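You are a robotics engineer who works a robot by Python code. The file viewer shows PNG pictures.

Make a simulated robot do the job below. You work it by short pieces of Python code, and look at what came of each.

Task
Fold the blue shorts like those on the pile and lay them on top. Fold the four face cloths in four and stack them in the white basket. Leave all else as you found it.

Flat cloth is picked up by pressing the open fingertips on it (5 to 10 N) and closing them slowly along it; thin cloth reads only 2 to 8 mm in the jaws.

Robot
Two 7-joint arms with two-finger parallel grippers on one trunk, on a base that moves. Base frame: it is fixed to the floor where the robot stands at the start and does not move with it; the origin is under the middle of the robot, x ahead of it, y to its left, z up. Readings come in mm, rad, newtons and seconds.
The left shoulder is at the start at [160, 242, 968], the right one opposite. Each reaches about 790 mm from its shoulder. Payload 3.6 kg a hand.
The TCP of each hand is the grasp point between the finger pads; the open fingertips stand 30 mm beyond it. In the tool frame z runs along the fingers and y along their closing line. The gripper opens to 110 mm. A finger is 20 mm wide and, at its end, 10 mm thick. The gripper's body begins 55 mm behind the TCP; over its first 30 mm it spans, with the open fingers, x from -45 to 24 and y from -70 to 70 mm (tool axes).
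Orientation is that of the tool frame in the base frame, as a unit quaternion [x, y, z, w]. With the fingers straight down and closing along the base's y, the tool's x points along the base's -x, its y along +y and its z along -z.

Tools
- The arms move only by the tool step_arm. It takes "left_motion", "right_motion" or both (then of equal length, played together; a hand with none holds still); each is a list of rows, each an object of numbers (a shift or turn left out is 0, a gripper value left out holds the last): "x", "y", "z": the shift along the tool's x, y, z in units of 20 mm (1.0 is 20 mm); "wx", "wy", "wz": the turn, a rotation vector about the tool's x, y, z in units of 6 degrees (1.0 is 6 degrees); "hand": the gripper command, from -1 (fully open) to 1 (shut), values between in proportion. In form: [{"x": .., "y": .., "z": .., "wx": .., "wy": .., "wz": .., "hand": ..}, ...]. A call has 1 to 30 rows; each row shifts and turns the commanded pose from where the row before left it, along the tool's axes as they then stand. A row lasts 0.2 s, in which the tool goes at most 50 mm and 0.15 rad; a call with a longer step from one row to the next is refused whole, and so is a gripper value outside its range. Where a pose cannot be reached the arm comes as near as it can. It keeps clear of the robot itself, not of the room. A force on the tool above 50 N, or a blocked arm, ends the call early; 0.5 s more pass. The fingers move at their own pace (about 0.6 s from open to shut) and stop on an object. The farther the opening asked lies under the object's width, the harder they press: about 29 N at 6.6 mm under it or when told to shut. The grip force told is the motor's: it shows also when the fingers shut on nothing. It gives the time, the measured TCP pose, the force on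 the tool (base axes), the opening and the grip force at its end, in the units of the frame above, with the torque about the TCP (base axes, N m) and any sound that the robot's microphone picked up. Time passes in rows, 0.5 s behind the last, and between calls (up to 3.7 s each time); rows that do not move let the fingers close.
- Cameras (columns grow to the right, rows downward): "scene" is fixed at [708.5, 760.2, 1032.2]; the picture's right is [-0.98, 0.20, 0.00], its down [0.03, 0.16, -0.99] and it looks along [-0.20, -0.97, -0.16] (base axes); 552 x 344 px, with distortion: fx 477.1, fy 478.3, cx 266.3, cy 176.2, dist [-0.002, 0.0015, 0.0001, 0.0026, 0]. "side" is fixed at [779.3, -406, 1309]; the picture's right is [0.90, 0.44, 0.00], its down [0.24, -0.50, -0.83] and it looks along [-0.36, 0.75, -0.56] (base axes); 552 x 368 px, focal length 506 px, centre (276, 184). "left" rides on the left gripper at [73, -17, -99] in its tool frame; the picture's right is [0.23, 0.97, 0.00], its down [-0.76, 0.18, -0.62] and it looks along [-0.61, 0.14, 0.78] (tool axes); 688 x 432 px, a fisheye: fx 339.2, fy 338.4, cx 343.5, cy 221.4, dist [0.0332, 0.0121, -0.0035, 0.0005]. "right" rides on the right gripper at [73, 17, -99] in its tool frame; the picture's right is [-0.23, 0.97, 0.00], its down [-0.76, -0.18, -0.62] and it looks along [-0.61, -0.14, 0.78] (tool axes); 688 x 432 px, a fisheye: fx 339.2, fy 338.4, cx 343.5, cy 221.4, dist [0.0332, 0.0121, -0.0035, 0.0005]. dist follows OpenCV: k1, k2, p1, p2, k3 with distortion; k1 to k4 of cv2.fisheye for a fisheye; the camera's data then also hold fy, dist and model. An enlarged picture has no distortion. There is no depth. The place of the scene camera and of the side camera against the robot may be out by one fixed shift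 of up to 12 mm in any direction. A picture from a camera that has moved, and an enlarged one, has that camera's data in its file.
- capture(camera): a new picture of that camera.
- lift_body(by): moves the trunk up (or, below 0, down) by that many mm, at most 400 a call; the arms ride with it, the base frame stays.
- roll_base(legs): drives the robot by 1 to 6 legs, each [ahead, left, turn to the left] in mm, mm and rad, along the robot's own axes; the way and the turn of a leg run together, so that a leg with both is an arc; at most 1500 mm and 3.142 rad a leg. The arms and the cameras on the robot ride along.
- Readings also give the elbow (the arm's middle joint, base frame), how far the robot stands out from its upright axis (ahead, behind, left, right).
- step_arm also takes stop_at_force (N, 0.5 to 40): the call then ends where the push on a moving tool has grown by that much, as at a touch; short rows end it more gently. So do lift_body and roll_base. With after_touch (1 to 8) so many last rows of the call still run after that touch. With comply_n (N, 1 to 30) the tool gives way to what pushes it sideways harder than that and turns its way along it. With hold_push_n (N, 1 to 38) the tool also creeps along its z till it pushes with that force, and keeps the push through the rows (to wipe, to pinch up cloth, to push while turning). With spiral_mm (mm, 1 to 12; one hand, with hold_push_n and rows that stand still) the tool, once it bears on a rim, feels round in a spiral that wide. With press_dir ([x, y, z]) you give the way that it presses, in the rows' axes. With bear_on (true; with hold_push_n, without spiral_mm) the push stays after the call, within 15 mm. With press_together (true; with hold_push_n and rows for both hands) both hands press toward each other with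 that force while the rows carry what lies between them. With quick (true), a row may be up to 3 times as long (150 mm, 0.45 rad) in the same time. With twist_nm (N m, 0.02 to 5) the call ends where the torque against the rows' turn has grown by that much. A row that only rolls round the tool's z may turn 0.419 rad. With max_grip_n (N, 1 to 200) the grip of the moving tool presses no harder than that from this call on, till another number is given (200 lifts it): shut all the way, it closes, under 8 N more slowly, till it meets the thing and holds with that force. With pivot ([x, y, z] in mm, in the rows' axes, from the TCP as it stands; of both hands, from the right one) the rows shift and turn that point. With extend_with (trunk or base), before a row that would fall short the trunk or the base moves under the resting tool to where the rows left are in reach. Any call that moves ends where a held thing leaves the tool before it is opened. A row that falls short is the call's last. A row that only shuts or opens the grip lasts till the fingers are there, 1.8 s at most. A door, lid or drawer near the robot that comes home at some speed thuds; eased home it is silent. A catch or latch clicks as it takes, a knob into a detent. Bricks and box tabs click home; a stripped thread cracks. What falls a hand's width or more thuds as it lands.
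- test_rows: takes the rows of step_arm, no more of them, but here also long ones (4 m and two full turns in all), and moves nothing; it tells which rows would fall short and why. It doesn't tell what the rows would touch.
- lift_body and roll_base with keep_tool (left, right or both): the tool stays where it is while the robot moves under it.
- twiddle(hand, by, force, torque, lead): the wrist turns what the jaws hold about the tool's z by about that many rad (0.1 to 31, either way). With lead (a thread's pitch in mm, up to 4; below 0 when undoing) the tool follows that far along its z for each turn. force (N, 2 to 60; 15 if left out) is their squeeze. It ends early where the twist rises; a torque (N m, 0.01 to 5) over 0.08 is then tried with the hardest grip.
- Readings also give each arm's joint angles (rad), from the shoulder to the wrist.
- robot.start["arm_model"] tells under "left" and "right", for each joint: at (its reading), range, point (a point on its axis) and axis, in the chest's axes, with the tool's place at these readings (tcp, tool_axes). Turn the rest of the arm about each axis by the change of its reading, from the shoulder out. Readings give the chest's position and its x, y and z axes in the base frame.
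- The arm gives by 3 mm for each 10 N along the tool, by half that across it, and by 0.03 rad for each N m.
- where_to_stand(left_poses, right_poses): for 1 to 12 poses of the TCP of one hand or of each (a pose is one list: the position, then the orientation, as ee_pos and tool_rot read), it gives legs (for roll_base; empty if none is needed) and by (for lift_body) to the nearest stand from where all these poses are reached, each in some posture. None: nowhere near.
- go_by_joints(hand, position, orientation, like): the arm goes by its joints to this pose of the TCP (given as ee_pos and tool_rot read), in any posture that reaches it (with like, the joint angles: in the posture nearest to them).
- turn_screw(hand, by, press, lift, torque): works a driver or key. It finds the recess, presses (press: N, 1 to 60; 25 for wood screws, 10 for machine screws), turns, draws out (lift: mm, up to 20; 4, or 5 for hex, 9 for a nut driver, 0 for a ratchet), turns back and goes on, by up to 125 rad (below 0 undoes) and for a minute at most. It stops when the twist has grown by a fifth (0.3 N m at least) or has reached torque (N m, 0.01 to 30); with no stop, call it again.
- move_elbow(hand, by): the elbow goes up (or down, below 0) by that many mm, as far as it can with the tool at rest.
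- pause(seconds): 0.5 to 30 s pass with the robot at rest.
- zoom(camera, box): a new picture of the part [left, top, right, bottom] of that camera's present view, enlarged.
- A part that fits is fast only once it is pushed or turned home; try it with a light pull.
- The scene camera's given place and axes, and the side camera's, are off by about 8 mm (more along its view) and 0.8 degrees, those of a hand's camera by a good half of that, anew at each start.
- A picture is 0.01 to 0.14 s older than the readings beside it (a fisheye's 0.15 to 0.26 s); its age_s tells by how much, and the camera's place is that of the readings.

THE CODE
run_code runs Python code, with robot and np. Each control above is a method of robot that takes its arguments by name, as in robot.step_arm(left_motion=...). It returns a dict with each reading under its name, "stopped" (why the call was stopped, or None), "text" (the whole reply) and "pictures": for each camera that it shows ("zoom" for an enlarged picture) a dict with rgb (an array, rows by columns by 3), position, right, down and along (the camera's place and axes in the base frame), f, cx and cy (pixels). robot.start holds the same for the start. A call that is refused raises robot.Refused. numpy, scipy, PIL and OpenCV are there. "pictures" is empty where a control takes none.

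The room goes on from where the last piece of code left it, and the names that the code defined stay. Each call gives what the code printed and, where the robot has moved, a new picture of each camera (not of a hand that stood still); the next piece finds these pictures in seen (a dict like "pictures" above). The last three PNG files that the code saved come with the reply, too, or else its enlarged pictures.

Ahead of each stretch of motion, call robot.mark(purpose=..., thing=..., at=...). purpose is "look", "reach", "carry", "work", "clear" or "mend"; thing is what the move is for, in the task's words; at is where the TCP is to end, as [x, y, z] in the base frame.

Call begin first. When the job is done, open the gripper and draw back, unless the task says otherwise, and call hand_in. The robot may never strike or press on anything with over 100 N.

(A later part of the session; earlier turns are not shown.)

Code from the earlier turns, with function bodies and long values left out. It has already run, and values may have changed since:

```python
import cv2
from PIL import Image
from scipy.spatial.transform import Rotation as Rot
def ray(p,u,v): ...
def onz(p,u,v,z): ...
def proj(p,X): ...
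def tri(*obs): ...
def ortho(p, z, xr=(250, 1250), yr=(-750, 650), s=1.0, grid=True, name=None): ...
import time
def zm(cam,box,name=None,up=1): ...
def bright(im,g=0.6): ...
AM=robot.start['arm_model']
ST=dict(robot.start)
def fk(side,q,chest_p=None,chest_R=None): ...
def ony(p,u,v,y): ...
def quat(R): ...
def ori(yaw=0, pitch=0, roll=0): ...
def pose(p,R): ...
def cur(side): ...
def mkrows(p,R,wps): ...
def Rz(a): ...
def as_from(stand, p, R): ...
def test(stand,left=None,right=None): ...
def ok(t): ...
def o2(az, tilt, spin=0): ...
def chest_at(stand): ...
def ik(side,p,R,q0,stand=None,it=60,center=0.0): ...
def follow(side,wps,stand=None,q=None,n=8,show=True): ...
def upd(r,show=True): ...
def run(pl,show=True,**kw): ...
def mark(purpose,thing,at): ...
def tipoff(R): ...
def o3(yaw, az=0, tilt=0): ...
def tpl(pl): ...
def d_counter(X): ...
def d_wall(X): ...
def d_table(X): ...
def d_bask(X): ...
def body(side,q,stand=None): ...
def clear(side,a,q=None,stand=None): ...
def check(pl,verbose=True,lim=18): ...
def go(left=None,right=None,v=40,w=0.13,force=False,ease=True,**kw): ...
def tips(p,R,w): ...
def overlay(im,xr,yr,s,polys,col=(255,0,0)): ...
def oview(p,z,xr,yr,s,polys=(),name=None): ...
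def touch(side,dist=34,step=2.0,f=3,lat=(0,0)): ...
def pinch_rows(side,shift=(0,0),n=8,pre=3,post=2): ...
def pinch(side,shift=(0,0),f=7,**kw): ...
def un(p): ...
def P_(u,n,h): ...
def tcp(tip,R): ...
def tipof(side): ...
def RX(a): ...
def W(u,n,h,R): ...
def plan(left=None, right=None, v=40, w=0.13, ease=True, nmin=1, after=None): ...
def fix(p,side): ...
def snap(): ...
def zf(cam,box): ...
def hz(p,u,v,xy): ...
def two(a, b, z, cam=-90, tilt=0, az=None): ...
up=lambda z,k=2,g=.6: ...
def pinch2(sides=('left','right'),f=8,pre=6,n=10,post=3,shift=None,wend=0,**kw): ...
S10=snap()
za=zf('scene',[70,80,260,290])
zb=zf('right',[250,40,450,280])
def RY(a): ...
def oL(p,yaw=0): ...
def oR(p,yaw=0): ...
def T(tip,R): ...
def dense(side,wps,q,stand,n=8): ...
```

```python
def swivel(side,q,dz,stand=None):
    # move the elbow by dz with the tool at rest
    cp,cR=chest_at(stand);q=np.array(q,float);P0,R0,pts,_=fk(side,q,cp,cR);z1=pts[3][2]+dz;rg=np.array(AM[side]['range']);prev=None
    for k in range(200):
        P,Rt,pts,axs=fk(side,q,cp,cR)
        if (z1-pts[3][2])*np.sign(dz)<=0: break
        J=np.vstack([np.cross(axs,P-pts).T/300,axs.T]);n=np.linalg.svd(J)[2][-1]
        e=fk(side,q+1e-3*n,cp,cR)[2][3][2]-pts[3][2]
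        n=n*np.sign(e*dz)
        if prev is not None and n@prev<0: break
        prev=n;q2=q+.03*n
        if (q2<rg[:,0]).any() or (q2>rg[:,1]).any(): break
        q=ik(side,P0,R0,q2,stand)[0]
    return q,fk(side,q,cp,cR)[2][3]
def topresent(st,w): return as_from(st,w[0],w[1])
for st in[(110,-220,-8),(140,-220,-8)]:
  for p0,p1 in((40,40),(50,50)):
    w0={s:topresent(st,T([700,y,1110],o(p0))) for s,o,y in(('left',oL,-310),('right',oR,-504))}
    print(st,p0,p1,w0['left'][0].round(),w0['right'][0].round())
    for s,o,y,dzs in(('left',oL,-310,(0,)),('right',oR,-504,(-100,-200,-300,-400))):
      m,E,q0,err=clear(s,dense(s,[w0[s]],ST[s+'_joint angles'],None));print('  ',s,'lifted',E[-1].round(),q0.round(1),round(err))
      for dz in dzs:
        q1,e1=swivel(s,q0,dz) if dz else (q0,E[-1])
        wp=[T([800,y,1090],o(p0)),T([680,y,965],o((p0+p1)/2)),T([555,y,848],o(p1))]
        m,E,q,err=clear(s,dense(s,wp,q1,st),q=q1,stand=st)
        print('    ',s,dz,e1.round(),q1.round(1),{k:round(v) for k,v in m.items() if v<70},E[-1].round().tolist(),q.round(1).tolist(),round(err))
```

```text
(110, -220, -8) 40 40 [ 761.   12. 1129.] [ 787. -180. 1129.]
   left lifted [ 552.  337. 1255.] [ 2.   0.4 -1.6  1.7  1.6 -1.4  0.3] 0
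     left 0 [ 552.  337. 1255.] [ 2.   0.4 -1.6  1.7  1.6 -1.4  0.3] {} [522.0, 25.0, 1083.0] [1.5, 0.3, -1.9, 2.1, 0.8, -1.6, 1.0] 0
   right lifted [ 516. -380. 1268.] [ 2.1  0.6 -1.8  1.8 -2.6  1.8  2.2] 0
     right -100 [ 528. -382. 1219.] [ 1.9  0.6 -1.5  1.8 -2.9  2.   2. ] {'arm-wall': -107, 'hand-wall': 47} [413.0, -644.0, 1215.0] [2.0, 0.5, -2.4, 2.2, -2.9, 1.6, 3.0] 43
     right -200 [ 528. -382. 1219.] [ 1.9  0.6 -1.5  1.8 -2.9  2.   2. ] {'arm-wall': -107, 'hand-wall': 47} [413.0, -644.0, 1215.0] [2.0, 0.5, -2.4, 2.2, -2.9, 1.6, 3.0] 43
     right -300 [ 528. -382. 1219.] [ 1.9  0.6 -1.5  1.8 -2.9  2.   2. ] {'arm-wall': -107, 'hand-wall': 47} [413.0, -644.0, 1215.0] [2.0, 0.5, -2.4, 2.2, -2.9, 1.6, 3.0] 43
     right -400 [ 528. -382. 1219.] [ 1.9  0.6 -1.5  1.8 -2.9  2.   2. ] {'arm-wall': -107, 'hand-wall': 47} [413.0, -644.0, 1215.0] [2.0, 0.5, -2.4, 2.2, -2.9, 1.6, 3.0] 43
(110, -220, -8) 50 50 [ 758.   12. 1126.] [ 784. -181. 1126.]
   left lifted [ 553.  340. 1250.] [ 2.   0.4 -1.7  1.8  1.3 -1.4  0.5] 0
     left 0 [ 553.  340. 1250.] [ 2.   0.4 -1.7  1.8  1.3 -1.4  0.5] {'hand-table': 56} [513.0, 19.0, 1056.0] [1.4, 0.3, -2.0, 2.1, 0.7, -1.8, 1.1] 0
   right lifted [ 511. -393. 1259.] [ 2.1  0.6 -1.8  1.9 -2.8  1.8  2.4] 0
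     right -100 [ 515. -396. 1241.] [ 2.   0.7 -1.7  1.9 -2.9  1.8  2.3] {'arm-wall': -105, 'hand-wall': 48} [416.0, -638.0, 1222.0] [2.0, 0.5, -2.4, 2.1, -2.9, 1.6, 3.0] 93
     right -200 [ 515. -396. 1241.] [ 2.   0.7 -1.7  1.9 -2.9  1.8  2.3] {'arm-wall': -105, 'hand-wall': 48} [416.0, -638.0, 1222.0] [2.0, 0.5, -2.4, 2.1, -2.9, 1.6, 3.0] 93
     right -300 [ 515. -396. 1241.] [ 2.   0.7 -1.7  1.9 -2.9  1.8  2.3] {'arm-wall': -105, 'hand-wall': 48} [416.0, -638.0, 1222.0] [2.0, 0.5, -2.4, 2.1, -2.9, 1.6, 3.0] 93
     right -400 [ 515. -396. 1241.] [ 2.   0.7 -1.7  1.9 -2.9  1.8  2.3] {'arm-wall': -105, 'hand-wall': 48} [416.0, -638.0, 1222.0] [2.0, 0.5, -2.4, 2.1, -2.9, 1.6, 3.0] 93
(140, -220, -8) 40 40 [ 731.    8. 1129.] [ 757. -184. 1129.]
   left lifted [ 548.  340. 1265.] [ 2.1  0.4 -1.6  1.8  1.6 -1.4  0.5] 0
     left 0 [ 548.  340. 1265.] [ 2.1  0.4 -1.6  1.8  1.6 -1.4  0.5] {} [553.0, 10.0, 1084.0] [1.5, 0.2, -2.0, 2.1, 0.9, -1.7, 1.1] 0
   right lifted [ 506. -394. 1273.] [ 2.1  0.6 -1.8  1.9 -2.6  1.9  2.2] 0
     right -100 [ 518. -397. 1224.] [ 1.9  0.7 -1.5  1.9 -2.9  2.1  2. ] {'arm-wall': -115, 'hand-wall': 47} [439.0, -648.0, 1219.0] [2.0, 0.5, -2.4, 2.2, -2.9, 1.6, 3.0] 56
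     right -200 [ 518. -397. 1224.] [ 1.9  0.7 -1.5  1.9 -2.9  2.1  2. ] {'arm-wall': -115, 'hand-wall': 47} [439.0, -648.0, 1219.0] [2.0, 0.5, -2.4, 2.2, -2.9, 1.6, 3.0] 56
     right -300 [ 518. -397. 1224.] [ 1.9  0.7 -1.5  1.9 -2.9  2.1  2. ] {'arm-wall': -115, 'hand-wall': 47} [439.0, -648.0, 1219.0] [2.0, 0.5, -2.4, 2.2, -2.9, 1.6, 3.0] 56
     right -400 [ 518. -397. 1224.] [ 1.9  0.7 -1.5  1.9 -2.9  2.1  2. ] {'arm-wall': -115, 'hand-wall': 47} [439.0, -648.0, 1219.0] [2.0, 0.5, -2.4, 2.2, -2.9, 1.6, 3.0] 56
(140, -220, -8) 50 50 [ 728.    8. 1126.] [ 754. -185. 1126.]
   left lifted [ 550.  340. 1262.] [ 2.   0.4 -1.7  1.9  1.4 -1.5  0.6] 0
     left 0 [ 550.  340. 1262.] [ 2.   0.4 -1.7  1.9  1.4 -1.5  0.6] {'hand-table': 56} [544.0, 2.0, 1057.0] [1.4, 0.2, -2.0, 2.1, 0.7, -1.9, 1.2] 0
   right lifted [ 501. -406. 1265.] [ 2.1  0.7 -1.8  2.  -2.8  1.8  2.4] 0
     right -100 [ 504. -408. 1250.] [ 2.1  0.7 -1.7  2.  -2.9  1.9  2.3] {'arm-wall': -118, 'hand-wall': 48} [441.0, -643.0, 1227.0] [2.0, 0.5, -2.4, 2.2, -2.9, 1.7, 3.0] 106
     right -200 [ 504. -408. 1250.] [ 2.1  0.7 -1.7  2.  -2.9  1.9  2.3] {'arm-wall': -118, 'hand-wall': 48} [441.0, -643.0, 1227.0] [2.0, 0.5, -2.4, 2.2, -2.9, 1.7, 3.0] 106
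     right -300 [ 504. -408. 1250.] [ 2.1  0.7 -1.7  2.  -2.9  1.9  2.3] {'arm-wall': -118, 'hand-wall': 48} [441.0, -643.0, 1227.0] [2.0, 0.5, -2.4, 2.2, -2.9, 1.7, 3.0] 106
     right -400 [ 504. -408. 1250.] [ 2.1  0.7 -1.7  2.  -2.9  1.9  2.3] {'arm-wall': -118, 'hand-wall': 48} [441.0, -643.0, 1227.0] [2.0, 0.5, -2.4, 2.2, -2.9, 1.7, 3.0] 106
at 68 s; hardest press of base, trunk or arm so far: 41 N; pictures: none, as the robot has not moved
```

```python
def chest_at(stand):
    bx,by,bh=ST['robot x, y, heading']
    cp=np.array(ST['chest position']);cR=np.array(ST['chest axes']).T
    if stand is None: return cp,cR
    if len(stand)>3:
        z=stand[3];pt=max(0,23.2-0.07*(z-975));M=Rz(stand[2])
        return M@[368*np.sin(np.radians(pt)),0,z]+[stand[0],stand[1],0],M@RY(pt)
    M=Rz(stand[2])@Rz(np.degrees(bh)).T
    return M@(cp-[bx,by,0])+[stand[0],stand[1],0],M@cR
def d_body(X,stand):
    cp,cR=chest_at(stand);Y=(X-cp)@cR
    dx=np.maximum(np.abs(Y[:,0])-60,0);dy=np.maximum(np.abs(Y[:,1])-80,0);dz=np.maximum(np.maximum(Y[:,2]-20,-300-Y[:,2]),0)
    return np.sqrt(dx**2+dy**2+dz**2)-100
def sim(side,wps,q,stand,n=4):
    rg=np.array(AM[side]['range']);mw=mb=mj=1e9;err=0
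    for x in dense(side,wps,q,stand,n):
        q,ep,er,pts=ik(side,x[0],x[1],q,stand,it=12);err=max(err,ep+200*er)
        X,r,k,_=body(side,q,stand)
        mw=min(mw,(d_wall(X)-r)[:k].min());mb=min(mb,(d_body(X,stand)-r)[6:].min());mj=min(mj,np.min(np.minimum(q-rg[:,0],rg[:,1]-q)))
    return q,mw,mb,mj,err
def oR(p,lean=20,yaw=0): return Rz(yaw)@RY(-p)@o2(-90,lean)
bx0,by0,bh0=ST['robot x, y, heading']
rng=np.random.default_rng(0);res=[];t0=time.time()
while time.time()-t0<100:
    z=rng.choice([1175,1275,1350]);st=(rng.uniform(60,300),rng.uniform(-230,-60),rng.uniform(-35,0),z)
    p0=rng.uniform(0,40);p1=rng.uniform(25,50);ln=rng.choice([12,20]);here=(bx0,by0,np.degrees(bh0),z);R={};good=True
    for s,o,y in(('right',lambda p:oR(p,ln),-502),('left',oL,-308)):
        w0=as_from(st,*T([740,y,1110],o(p0)))
        q0=ik(s,cur(s)[0]+[0,0,z-1175],cur(s)[1],ST[s+'_joint angles'],here)[0]
        q1,_,_,mj1,e1=sim(s,[w0],q0,here)
        R[s]=sim(s,[T([800,y,1090],o(p0)),T([680,y,965],o((p0+p1)/2)),T([555,y,848],o(p1))],q1,st)
        if max(e1,R[s][4])>3 or R[s][1]<0: good=False;break
    if good: res.append((min(R['right'][1],R['right'][2]+20,R['left'][2]+20,200*R['right'][3]+20),np.round(st),round(p0),round(p1),ln,np.round(R['right'][1:4],1),np.round(R['left'][2:4],1)))
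res.sort(key=lambda a:-a[0]);print(len(res))
for a in res[:14]: print(a)
```

```text
1
(np.float64(12.038781078118404), array([ 217.,  -65.,  -33., 1275.]), 30, 31, np.int64(12), array([ 12. , 162.9,   0. ]), array([73.3,  0.4]))
at 68 s; hardest press of base, trunk or arm so far: 41 N; pictures: none, as the robot has not moved
```

```python
def trial(st,back,p0,p1,ln,verbose=False,mid=(690,975)):
    z=st[3];here=(bx0,by0,np.degrees(bh0),z);R={};st2=(st[0]-back,st[1],st[2],z)
    for s,o,y in(('right',lambda p:oR(p,ln),-502),('left',oL,-308)):
        w0=as_from(st,*T([770,y,1105],o(p0)))
        q0=ik(s,cur(s)[0]+[0,0,z-1175],cur(s)[1],ST[s+'_joint angles'],here)[0]
        a=sim(s,[w0],q0,here,3)
        wm=T([mid[0],y,mid[1]],o((p0+p1)/2))
        b=sim(s,[T([800,y,1090],o(p0)),wm],a[0],st,2)
        c=sim(s,[wm],b[0],st2,2)
        d=sim(s,[T([555,y,848],o(p1))],c[0],st2,3)
        if verbose:
            for x in(a,b,c,d): print(s,x[0].round(2),np.round(x[1:],2))
        R[s]=(min(x[1] for x in(b,c,d)),min(x[2] for x in(b,c,d)),min(x[3] for x in(a,b,c,d)),max(x[4] for x in(a,b,c,d)))
        if R[s][3]>3 or R[s][0]<10: return None
    return R
res=[];t0=time.time();cnt=0
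while time.time()-t0<150:
    cnt+=1
    z=rng.choice([1175,1275]);st=(rng.uniform(150,300),rng.uniform(-160,0),rng.uniform(-30,-5),z)
    p0=rng.uniform(0,25);p1=rng.uniform(20,35);ln=rng.choice([10,15,20]);back=rng.uniform(70,130)
    R=trial(st,back,p0,p1,ln)
    if R: res.append((round(min(R['right'][0],200*R['right'][2]+20,300*R['left'][2]+20)),np.round(st).tolist(),round(back),round(p0),round(p1),int(ln),np.round(R['right'],2).tolist(),np.round(R['left'],2).tolist()))
res.sort(key=lambda a:-a[0]);print(cnt,len(res))
for a in res[:14]: print(a)
```

```text
2447 123
(54, [265.0, -5.0, -22.0, 1275.0], 92, 13, 21, 20, [53.67, 222.23, 0.17, 0.03], [304.35, 101.04, 0.14, 0.03])
(53, [253.0, -20.0, -29.0, 1275.0], 72, 21, 26, 10, [52.63, 197.68, 0.33, 0.02], [305.75, 113.36, 0.32, 0.03])
(52, [248.0, -7.0, -29.0, 1275.0], 84, 22, 28, 10, [65.26, 190.75, 0.16, 1.53], [306.04, 113.72, 0.28, 0.01])
(51, [274.0, -10.0, -26.0, 1275.0], 122, 12, 27, 15, [51.08, 204.1, 0.25, 0.02], [304.14, 112.92, 0.24, 0.04])
(51, [248.0, -12.0, -25.0, 1275.0], 130, 18, 32, 15, [51.07, 196.7, 0.2, 0.03], [305.19, 113.55, 0.23, 0.01])
(51, [291.0, -4.0, -28.0, 1275.0], 109, 25, 24, 20, [52.24, 215.91, 0.16, 0.03], [306.46, 111.92, 0.27, 0.0])
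(50, [235.0, -20.0, -21.0, 1275.0], 72, 17, 22, 20, [50.13, 216.32, 0.15, 0.0], [305.17, 106.44, 0.2, 0.03])
(50, [243.0, -25.0, -29.0, 1275.0], 106, 23, 29, 10, [50.09, 194.42, 0.34, 0.03], [306.14, 125.25, 0.37, 0.01])
(48, [252.0, -15.0, -27.0, 1275.0], 100, 20, 33, 10, [48.17, 204.5, 0.25, 0.03], [305.56, 109.05, 0.25, 0.01])
(48, [278.0, -10.0, -26.0, 1275.0], 92, 24, 22, 20, [48.32, 221.0, 0.15, 0.03], [306.4, 109.57, 0.26, 0.01])
(48, [232.0, -14.0, -20.0, 1275.0], 99, 14, 27, 15, [48.1, 214.05, 0.22, 0.03], [304.58, 101.98, 0.12, 0.02])
(47, [255.0, -2.0, -29.0, 1275.0], 79, 21, 31, 15, [67.26, 200.23, 0.13, 0.01], [305.8, 104.28, 0.22, 0.01])
(45, [262.0, -6.0, -23.0, 1275.0], 111, 25, 22, 15, [44.67, 228.96, 0.32, 0.02], [306.48, 108.99, 0.21, 0.01])
(45, [232.0, -52.0, -27.0, 1275.0], 76, 21, 23, 20, [45.05, 184.92, 0.14, 0.04], [305.74, 125.1, 0.44, 0.03])
at 68 s; hardest press of base, trunk or arm so far: 41 N; pictures: none, as the robot has not moved
```

```python
res=[];t0=time.time();cnt=0
while time.time()-t0<120:
    cnt+=1
    z=rng.choice([1275,1330]);st=(rng.uniform(220,320),rng.uniform(-50,60),rng.uniform(-45,-20),z)
    p0=rng.uniform(15,40);p1=rng.uniform(18,32);ln=rng.choice([10,15,20])
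    R=trial(st,0,p0,p1,ln)
    if R: res.append((round(min(R['right'][0],200*R['right'][2]+20,300*R['left'][2]+20)),np.round(st).tolist(),round(p0),round(p1),int(ln),np.round(R['right'],2).tolist(),np.round(R['left'],2).tolist()))
res.sort(key=lambda a:-a[0]);print(cnt,len(res))
for a in res[:14]: print(a)
```

```text
1679 674
(94, [264.0, 38.0, -37.0, 1275.0], 35, 18, 15, [100.56, 192.77, 0.38, 0.03], [308.19, 103.78, 0.25, 0.0])
(87, [275.0, -0.0, -42.0, 1275.0], 37, 20, 10, [86.86, 181.64, 0.39, 0.03], [308.49, 96.47, 0.39, 0.03])
(87, [273.0, -3.0, -37.0, 1330.0], 36, 19, 10, [86.69, 188.99, 0.43, 0.03], [308.32, 86.11, 0.31, 0.01])
(87, [271.0, 19.0, -36.0, 1275.0], 37, 20, 10, [86.86, 207.11, 0.43, 0.03], [308.49, 97.8, 0.26, 0.0])
(87, [315.0, 21.0, -44.0, 1275.0], 38, 19, 10, [86.96, 195.69, 0.46, 0.03], [308.58, 87.85, 0.29, 0.01])
(86, [314.0, 10.0, -42.0, 1275.0], 35, 18, 10, [85.73, 199.38, 0.41, 0.03], [308.17, 79.34, 0.29, 0.01])
(86, [312.0, 35.0, -44.0, 1275.0], 34, 21, 10, [86.39, 188.64, 0.44, 0.02], [308.04, 92.82, 0.24, 0.01])
(84, [254.0, 42.0, -37.0, 1275.0], 40, 24, 15, [101.29, 192.46, 0.33, 0.02], [308.9, 99.08, 0.21, 0.0])
(80, [297.0, 10.0, -45.0, 1275.0], 34, 18, 10, [86.37, 171.47, 0.3, 0.02], [308.02, 94.78, 0.38, 0.03])
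(80, [290.0, 31.0, -43.0, 1275.0], 35, 24, 15, [100.51, 174.89, 0.3, 0.03], [308.14, 95.5, 0.26, 0.0])
(79, [304.0, 13.0, -41.0, 1330.0], 32, 25, 10, [85.97, 180.02, 0.32, 0.03], [307.64, 70.58, 0.2, 0.01])
(77, [318.0, -7.0, -41.0, 1330.0], 25, 25, 10, [84.76, 177.23, 0.29, 0.01], [306.49, 52.35, 0.21, 0.0])
(77, [315.0, 41.0, -44.0, 1330.0], 40, 23, 10, [87.3, 179.99, 0.32, 0.02], [308.9, 76.99, 0.19, 0.03])
(77, [239.0, 16.0, -32.0, 1275.0], 34, 28, 10, [80.37, 198.7, 0.32, 0.02], [308.0, 92.45, 0.19, 0.01])
at 68 s; hardest press of base, trunk or arm so far: 41 N; pictures: none, as the robot has not moved
```

```python
mark('carry','blue shorts',[770,-502,1125])
r=upd(robot.lift_body(by=100),False)
print(ST['chest position'],ST['chest axes'],tipof('left'),tipof('right'))
def legs_to(x,y,hd):
    bx,by,bh=ST['robot x, y, heading'];d=Rz(np.degrees(bh)).T@[x-bx,y-by,0];a=np.radians(hd)-bh
    # the way and the turn run together (an arc): undo the arc's bend
    if abs(a)>1e-3:
        M=np.array([[np.sin(a),-(1-np.cos(a))],[1-np.cos(a),np.sin(a)]])/a;d=np.linalg.solve(M,d[:2])
    return [[float(d[0]),float(d[1]),float(a)]]
print(legs_to(262,25,-37))
r=upd(robot.roll_base(legs=legs_to(262,25,-37)))
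```

```text
[213.6, 13.8, 1274.2] [[0.9967, -0.0037, -0.0817], [0.0037, 1.0, -0.0001], [0.0817, -0.0002, 0.9967]] [ 688.95204193   61.91502616 1109.49241841] [ 718.02840255 -129.56610335 1109.61756385]
[[74.84754491975008, 36.267553474311406, -0.6417718232379019]]
left [ 702.6 -230.5 1135.8] F [-0.4, -1.3, -1.6] w 7.3 g 29.3 elb [ 752.  114. 1280.] q [ 1.66  0.5  -1.46  1.59  2.18 -1.62  0.15]
right [ 611.1 -402.1 1134.8] F [0.6, 1.6, -0.9] w 7.3 g 24.0 elb [ 364. -419. 1359.] q [ 1.97  0.26 -1.93  1.35 -2.1   2.01  1.77]
base [264.2, 24.8, -0.643] chest [287.5, 5.9, 1274.5] t 72.2
  > hardest press of base, trunk or arm so far: 41 N
  > stops so far: 1
at 72 s; hardest press of base, trunk or arm so far: 41 N; pictures: scene, right, left, side
```

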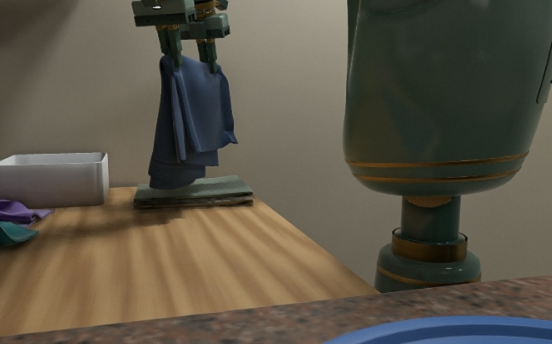

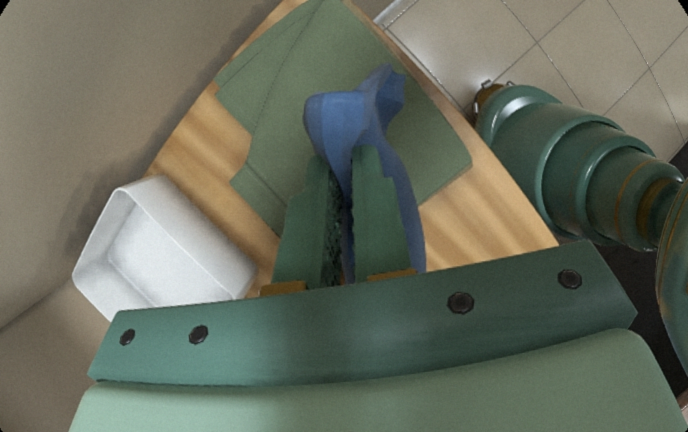

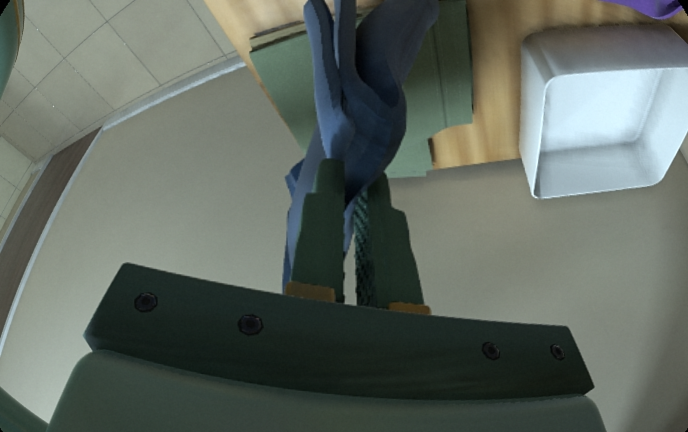

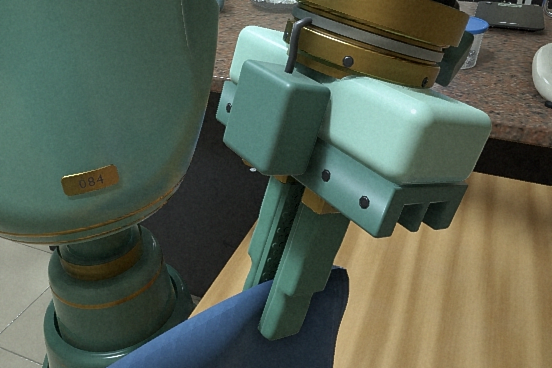

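```python
S11=snap();Lc,Rc=S11['left'],S11['right']
za=zf('scene',[120,30,270,215]);Image.fromarray(up(za,2.4)).save('i1.png')
print('rim near/wall',tri((Lc,538,196),(Rc,119,189)))
print('rim far/wall',tri((Lc,659,183),(Rc,75,280)))
a=oview(Lc,890,(780,1200),(-620,-230),2);b=oview(Rc,890,(780,1200),(-620,-230),2)
Image.fromarray(np.hstack([a,b])).save('i2.png')
a=oview(Rc,826,(480,850),(-650,-230),2,name='i3.png')
print(tipof('left'),tipof('right'),proj(za,[tipof('left'),tipof('right')])*2.4)
```

```text
rim near/wall (array([ 898. , -579.1,  887. ]), [3.2, 3.2])
rim far/wall (array([1113.3, -558.3,  893. ]), [5.8, 5.8])
[ 698.29849315 -238.30274063 1111.37431111] [ 607.00479902 -409.84115935 1110.31931821] [[558.97847058 124.85413317]
 [731.77665126 156.0032526 ]]
at 75 s; hardest press of base, trunk or arm so far: 41 N; pictures: i1.png, i2.png, i3.png
```

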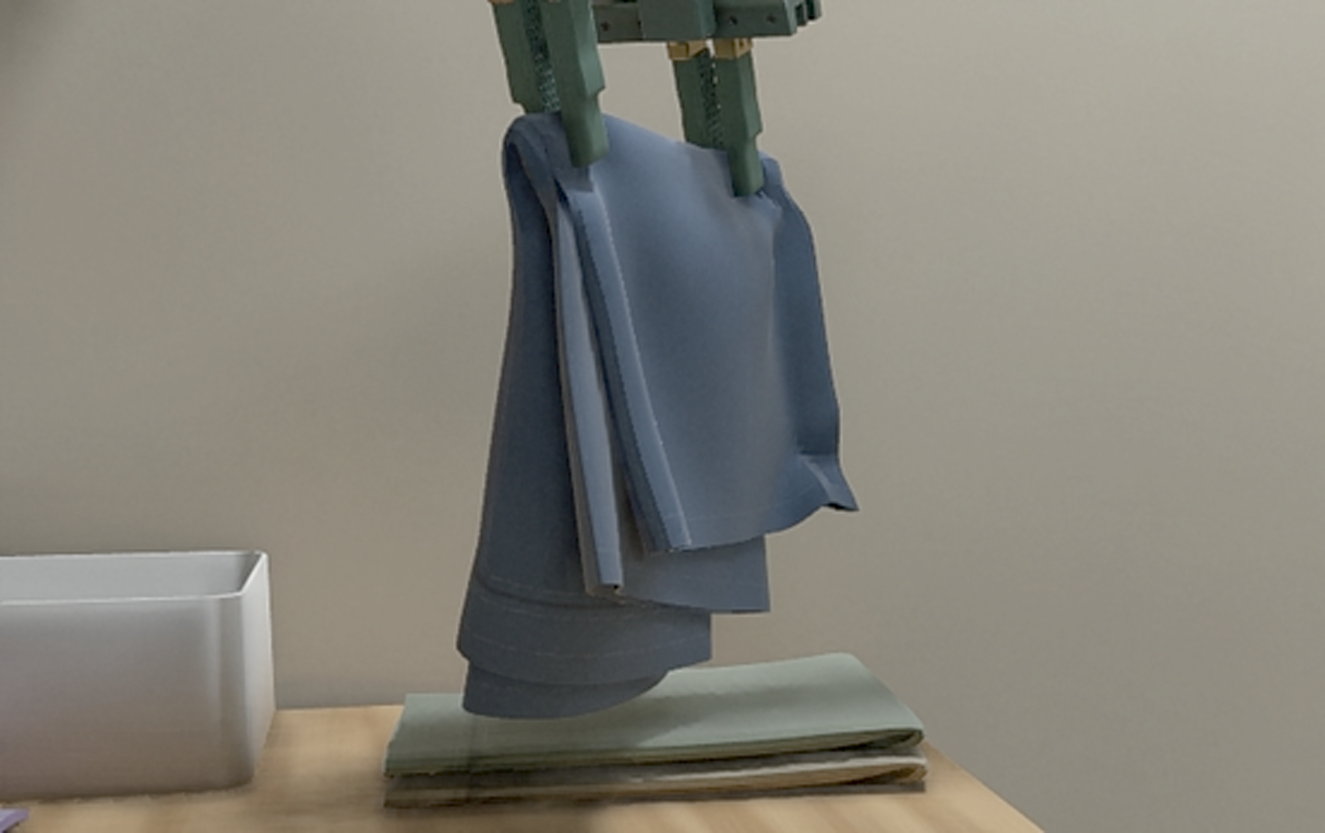

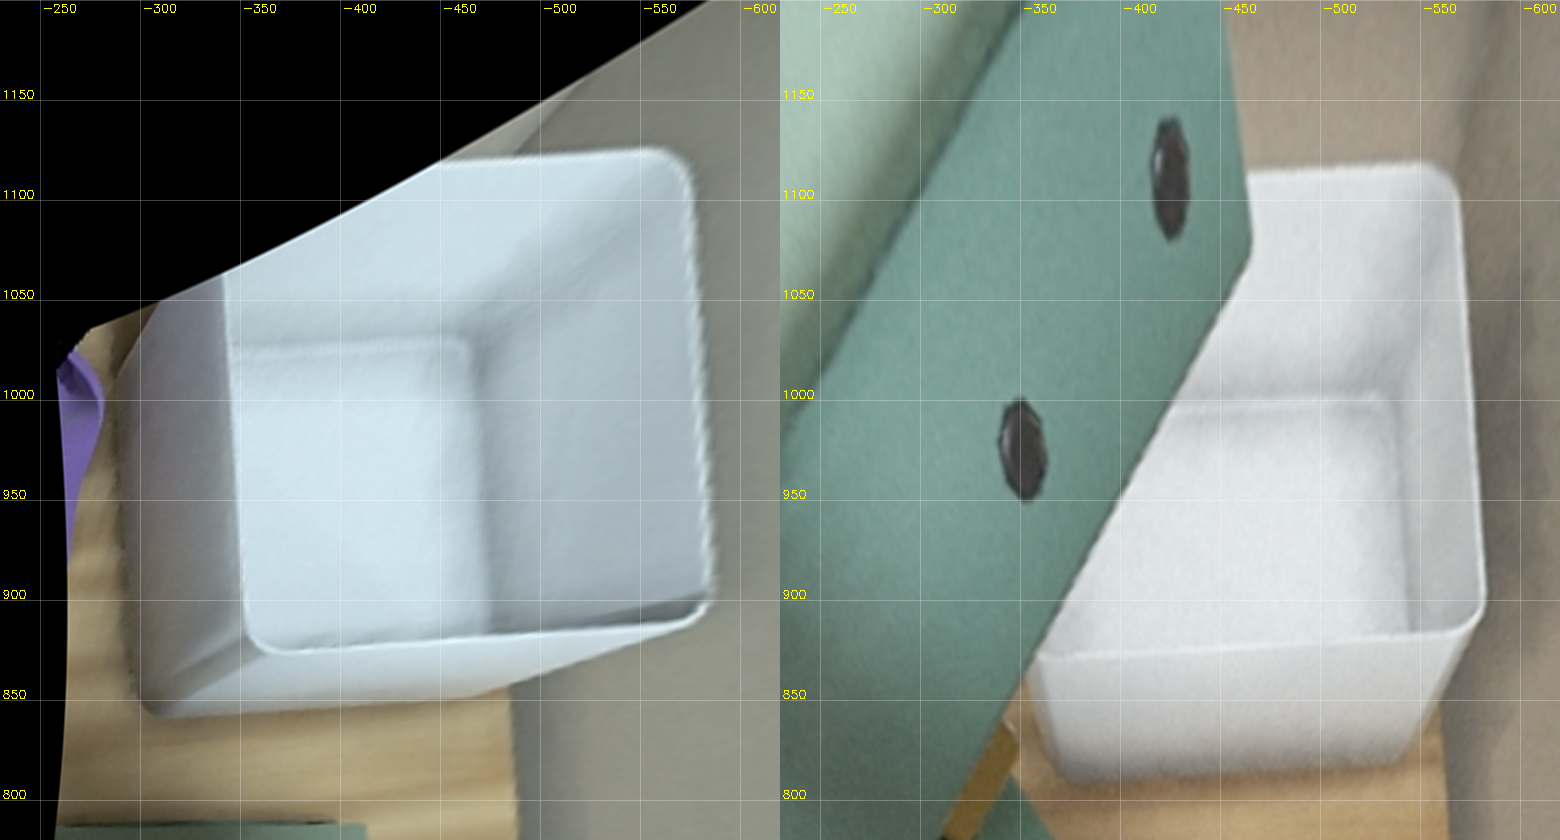

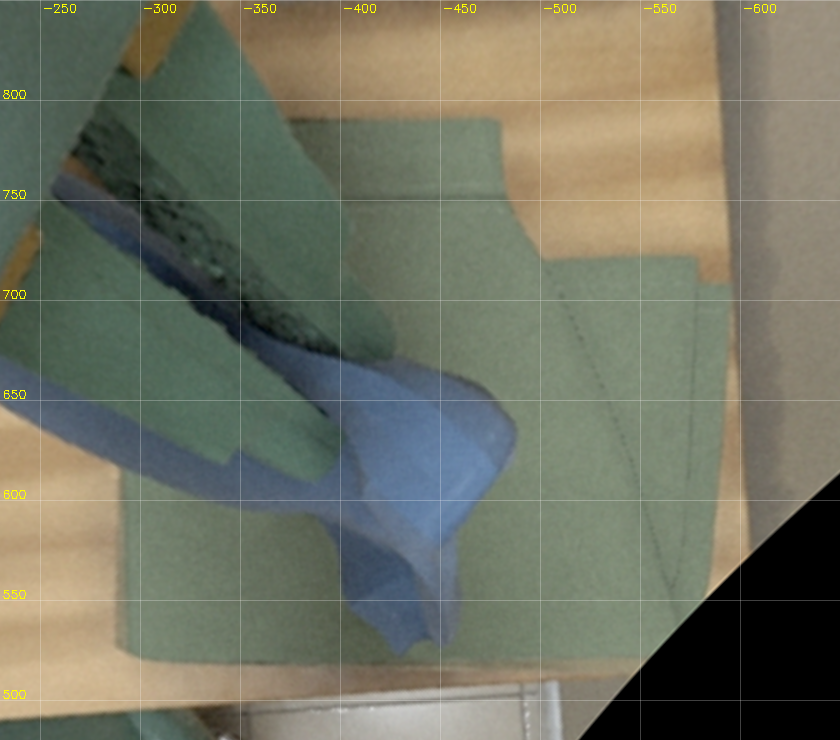

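```python
za=zf('scene',[140,45,250,125]);zb=zf('scene',[140,120,250,200]);zc=zf('left',[260,0,460,200]);zd=zf('right',[280,40,440,200])
Image.fromarray(np.vstack([up(za,2,.5),up(zb,2,.5)])).save('j1.png')
Image.fromarray(np.hstack([up(zc,1.2,.5),up(zd,1.2,.5)])).save('j2.png')
```

```text
at 75 s; hardest press of base, trunk or arm so far: 41 N; pictures: j1.png, j2.png
```

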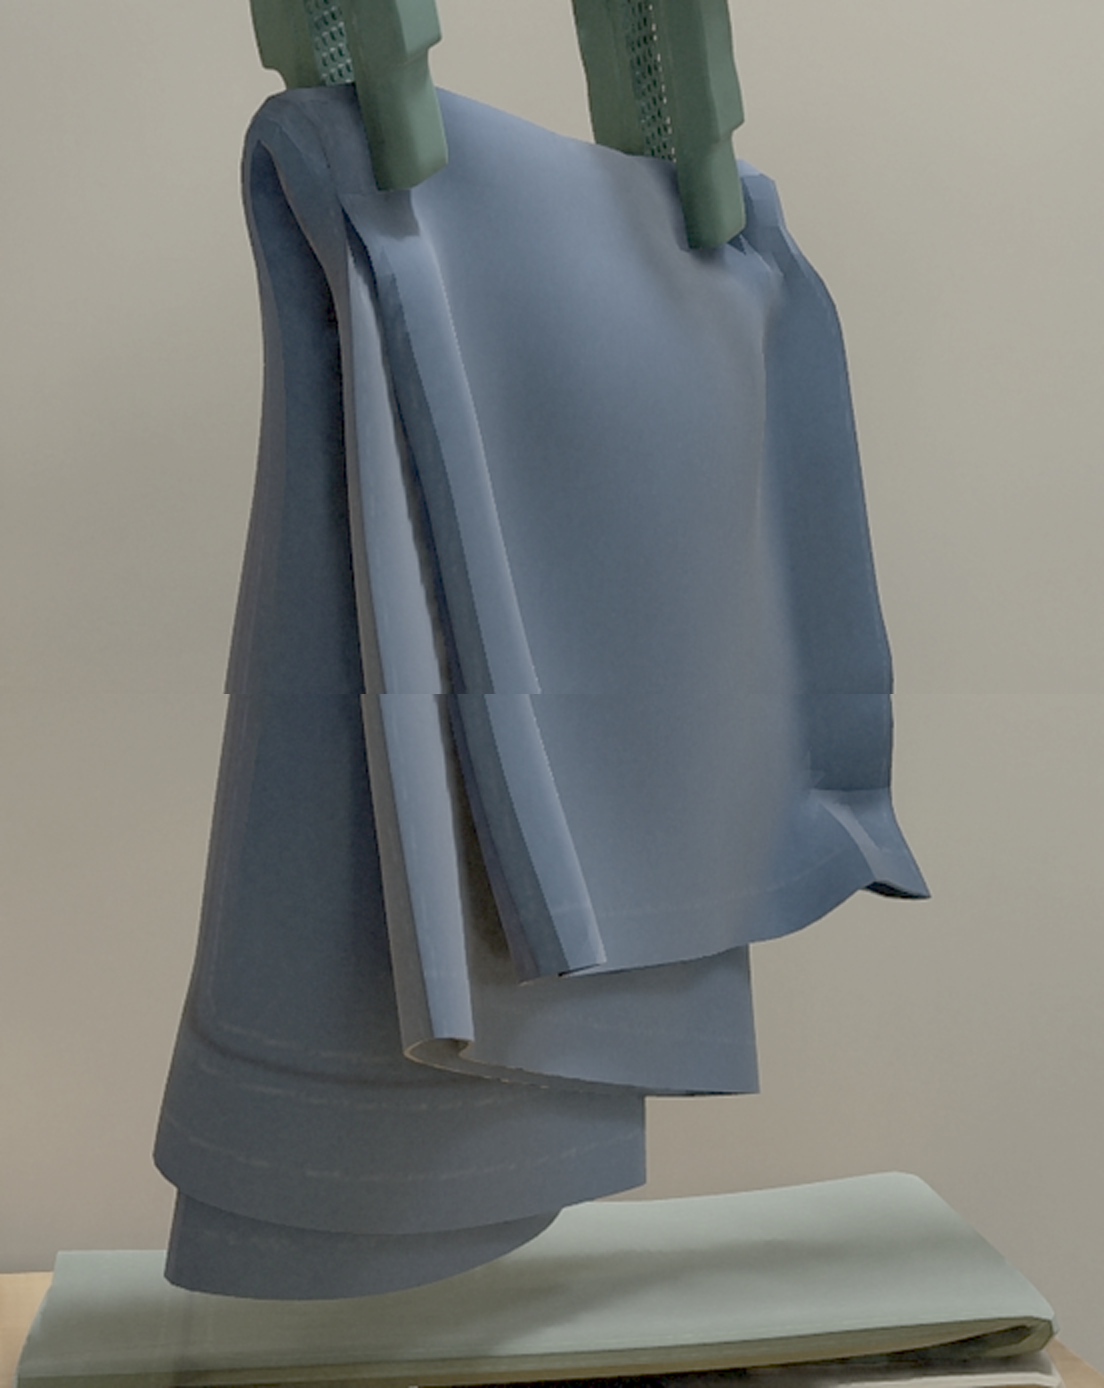

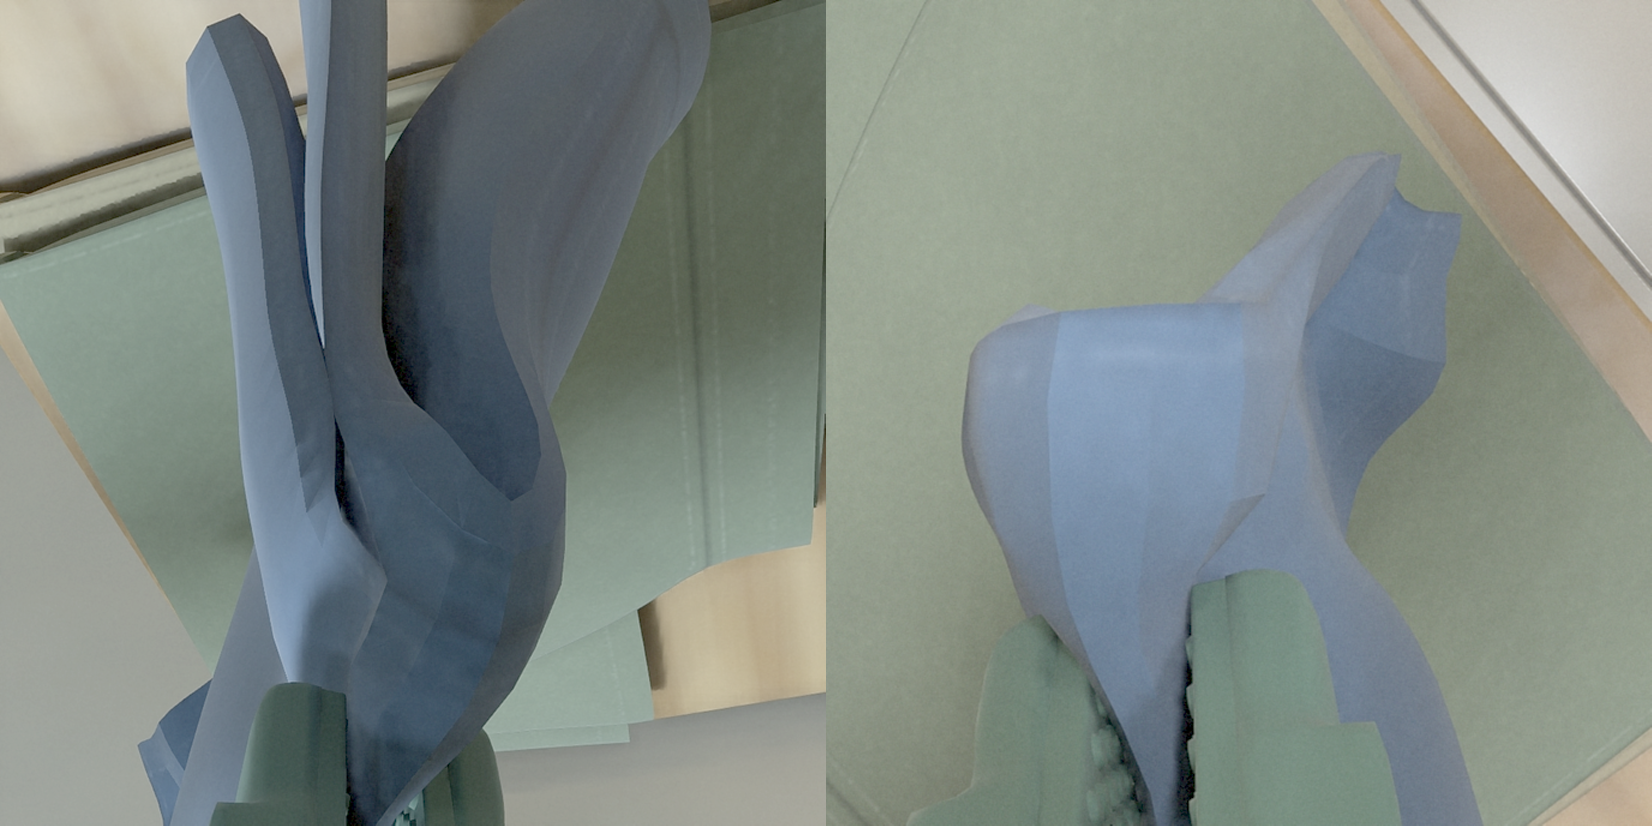

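```python
pL,RL=cur('left');pR,RR=cur('right');tl=tipof('left');tr=tipof('right')
e=(tr-tl);e[2]=0;e/=np.linalg.norm(e);ax=np.cross([0,0,1.],e)
def rel(a,deep,upz):
    M=Rot.from_rotvec(ax*np.radians(a)).as_matrix();R=M@RR
    return tl+M@(pR-tl)+R[:,2]*deep+[0,0,upz],R
print(rel(13,0,0)[0]-pR)
seq=[(2,0,6,None),(5,0,14,None),(7,2,20,30),(10,8,27,55),(13,14,33,60),(14,18,35,None)]
pl={'left':[(pL+[0,0,u],RL) for a,d,u,w in seq],'right':[rel(a,d,u)+(w,) for a,d,u,w in seq]}
assert check(pl)
mark('mend','blue shorts',pl['right'][-1][0])
r=run(pl)
za=zf('scene',[120,20,270,215]);zd=zf('right',[220,40,480,300])
Image.fromarray(up(za,2.4,.5)).save('k1.png');Image.fromarray(up(zd,1.2,.5)).save('k2.png')
```

```text
[ -0.2413433   -0.45347763 -42.34268343]
left clear {} elbow end [ 750.  111. 1301.] zmin 1283.0 q [ 1.73  0.48 -1.45  1.56  2.27 -1.68  0.17] ikerr 0 
right clear {} elbow end [ 338. -451. 1322.] zmin 1322.0 q [ 1.84  0.4  -1.79  1.39 -2.03  1.85  1.81] ikerr 0 
6 rows: every row is in reach
left [ 702.6 -229.8 1170.1] F [0.2, 0.3, -2.4] w 7.3 g 29.0 elb [ 750.  112. 1300.] q [ 1.73  0.48 -1.44  1.57  2.27 -1.68  0.17]
right [ 610.  -403.1 1106.5] F [0.1, 0.3, -0.3] w 59.6 g 0.0 elb [ 337. -451. 1324.] q [ 1.84  0.4  -1.8   1.4  -2.03  1.85  1.82]
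base [264.1, 24.8, -0.643] chest [287.5, 6.2, 1274.5] t 76.6
  > left joints allow a turn about the tool's z of: [3.84, -3.491]
  > right joints allow a turn about the tool's z of: [1.571, -4.887]
  > hardest press of base, trunk or arm so far: 41 N
  > stops so far: 1
at 77 s; hardest press of base, trunk or arm so far: 41 N; pictures: scene, right, left, side, k1.png, k2.png
```

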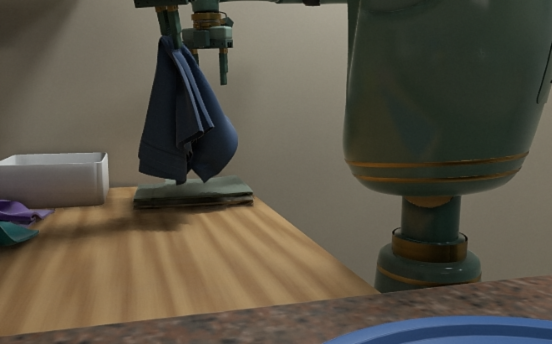

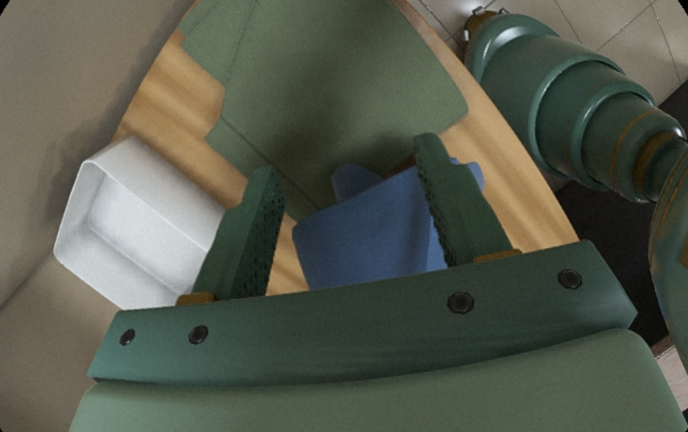

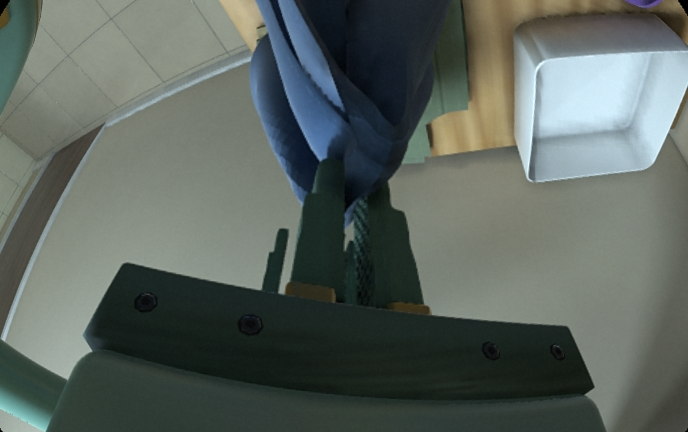

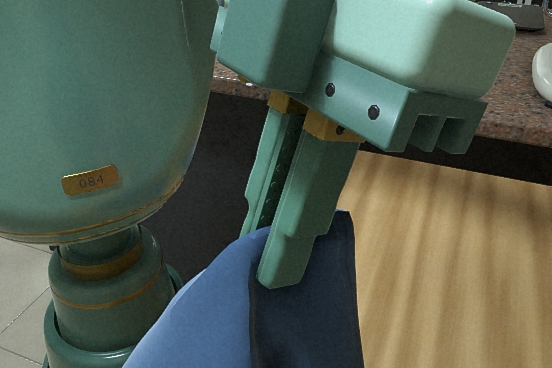

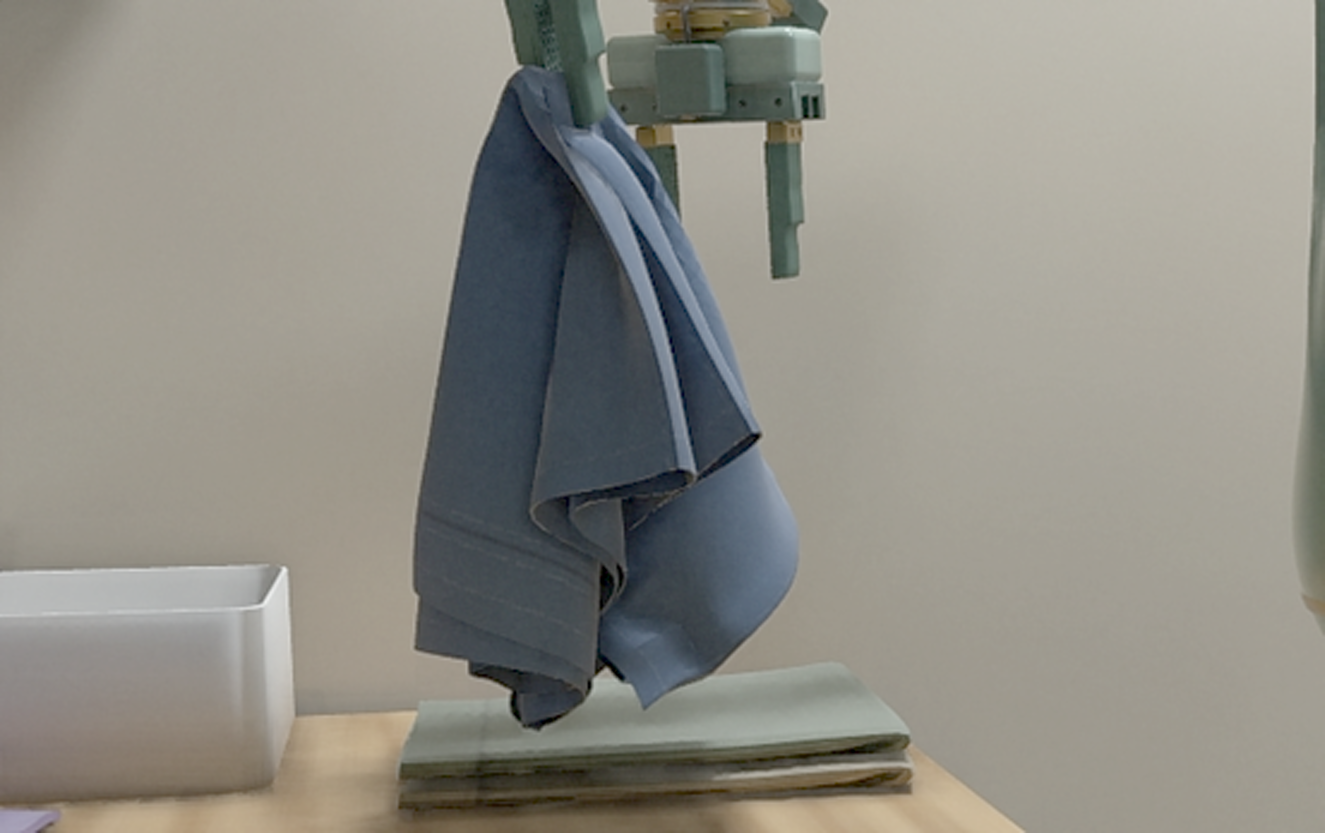

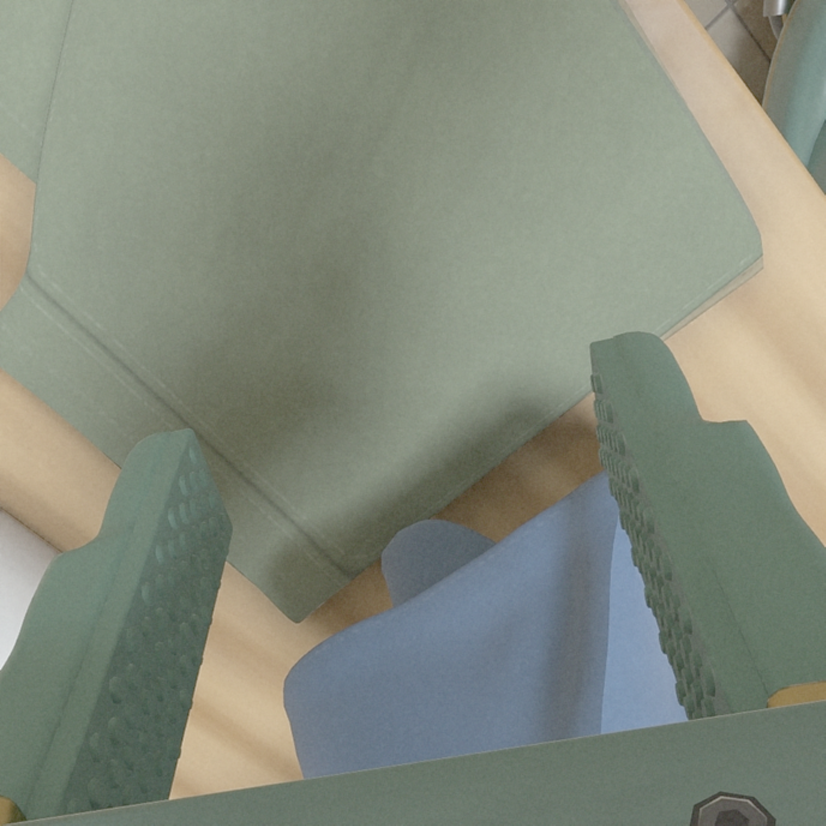

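```python
S12=snap()
za=zf('scene',[130,100,250,200]);zc=zf('left',[230,0,470,240]);zd=zf('right',[270,130,510,300])
Image.fromarray(up(za,2.4,.5)).save('l1.png');Image.fromarray(np.hstack([up(zc,1.2,.5),up(zd,1.2,.5)])).save('l2.png')
print(tipof('left'),tipof('right'))
```

```text
[ 698.36761349 -237.61294101 1145.66549863] [ 608.79879143 -405.44754961 1080.63407437]
at 82 s; hardest press of base, trunk or arm so far: 41 N; pictures: l1.png, l2.png
```

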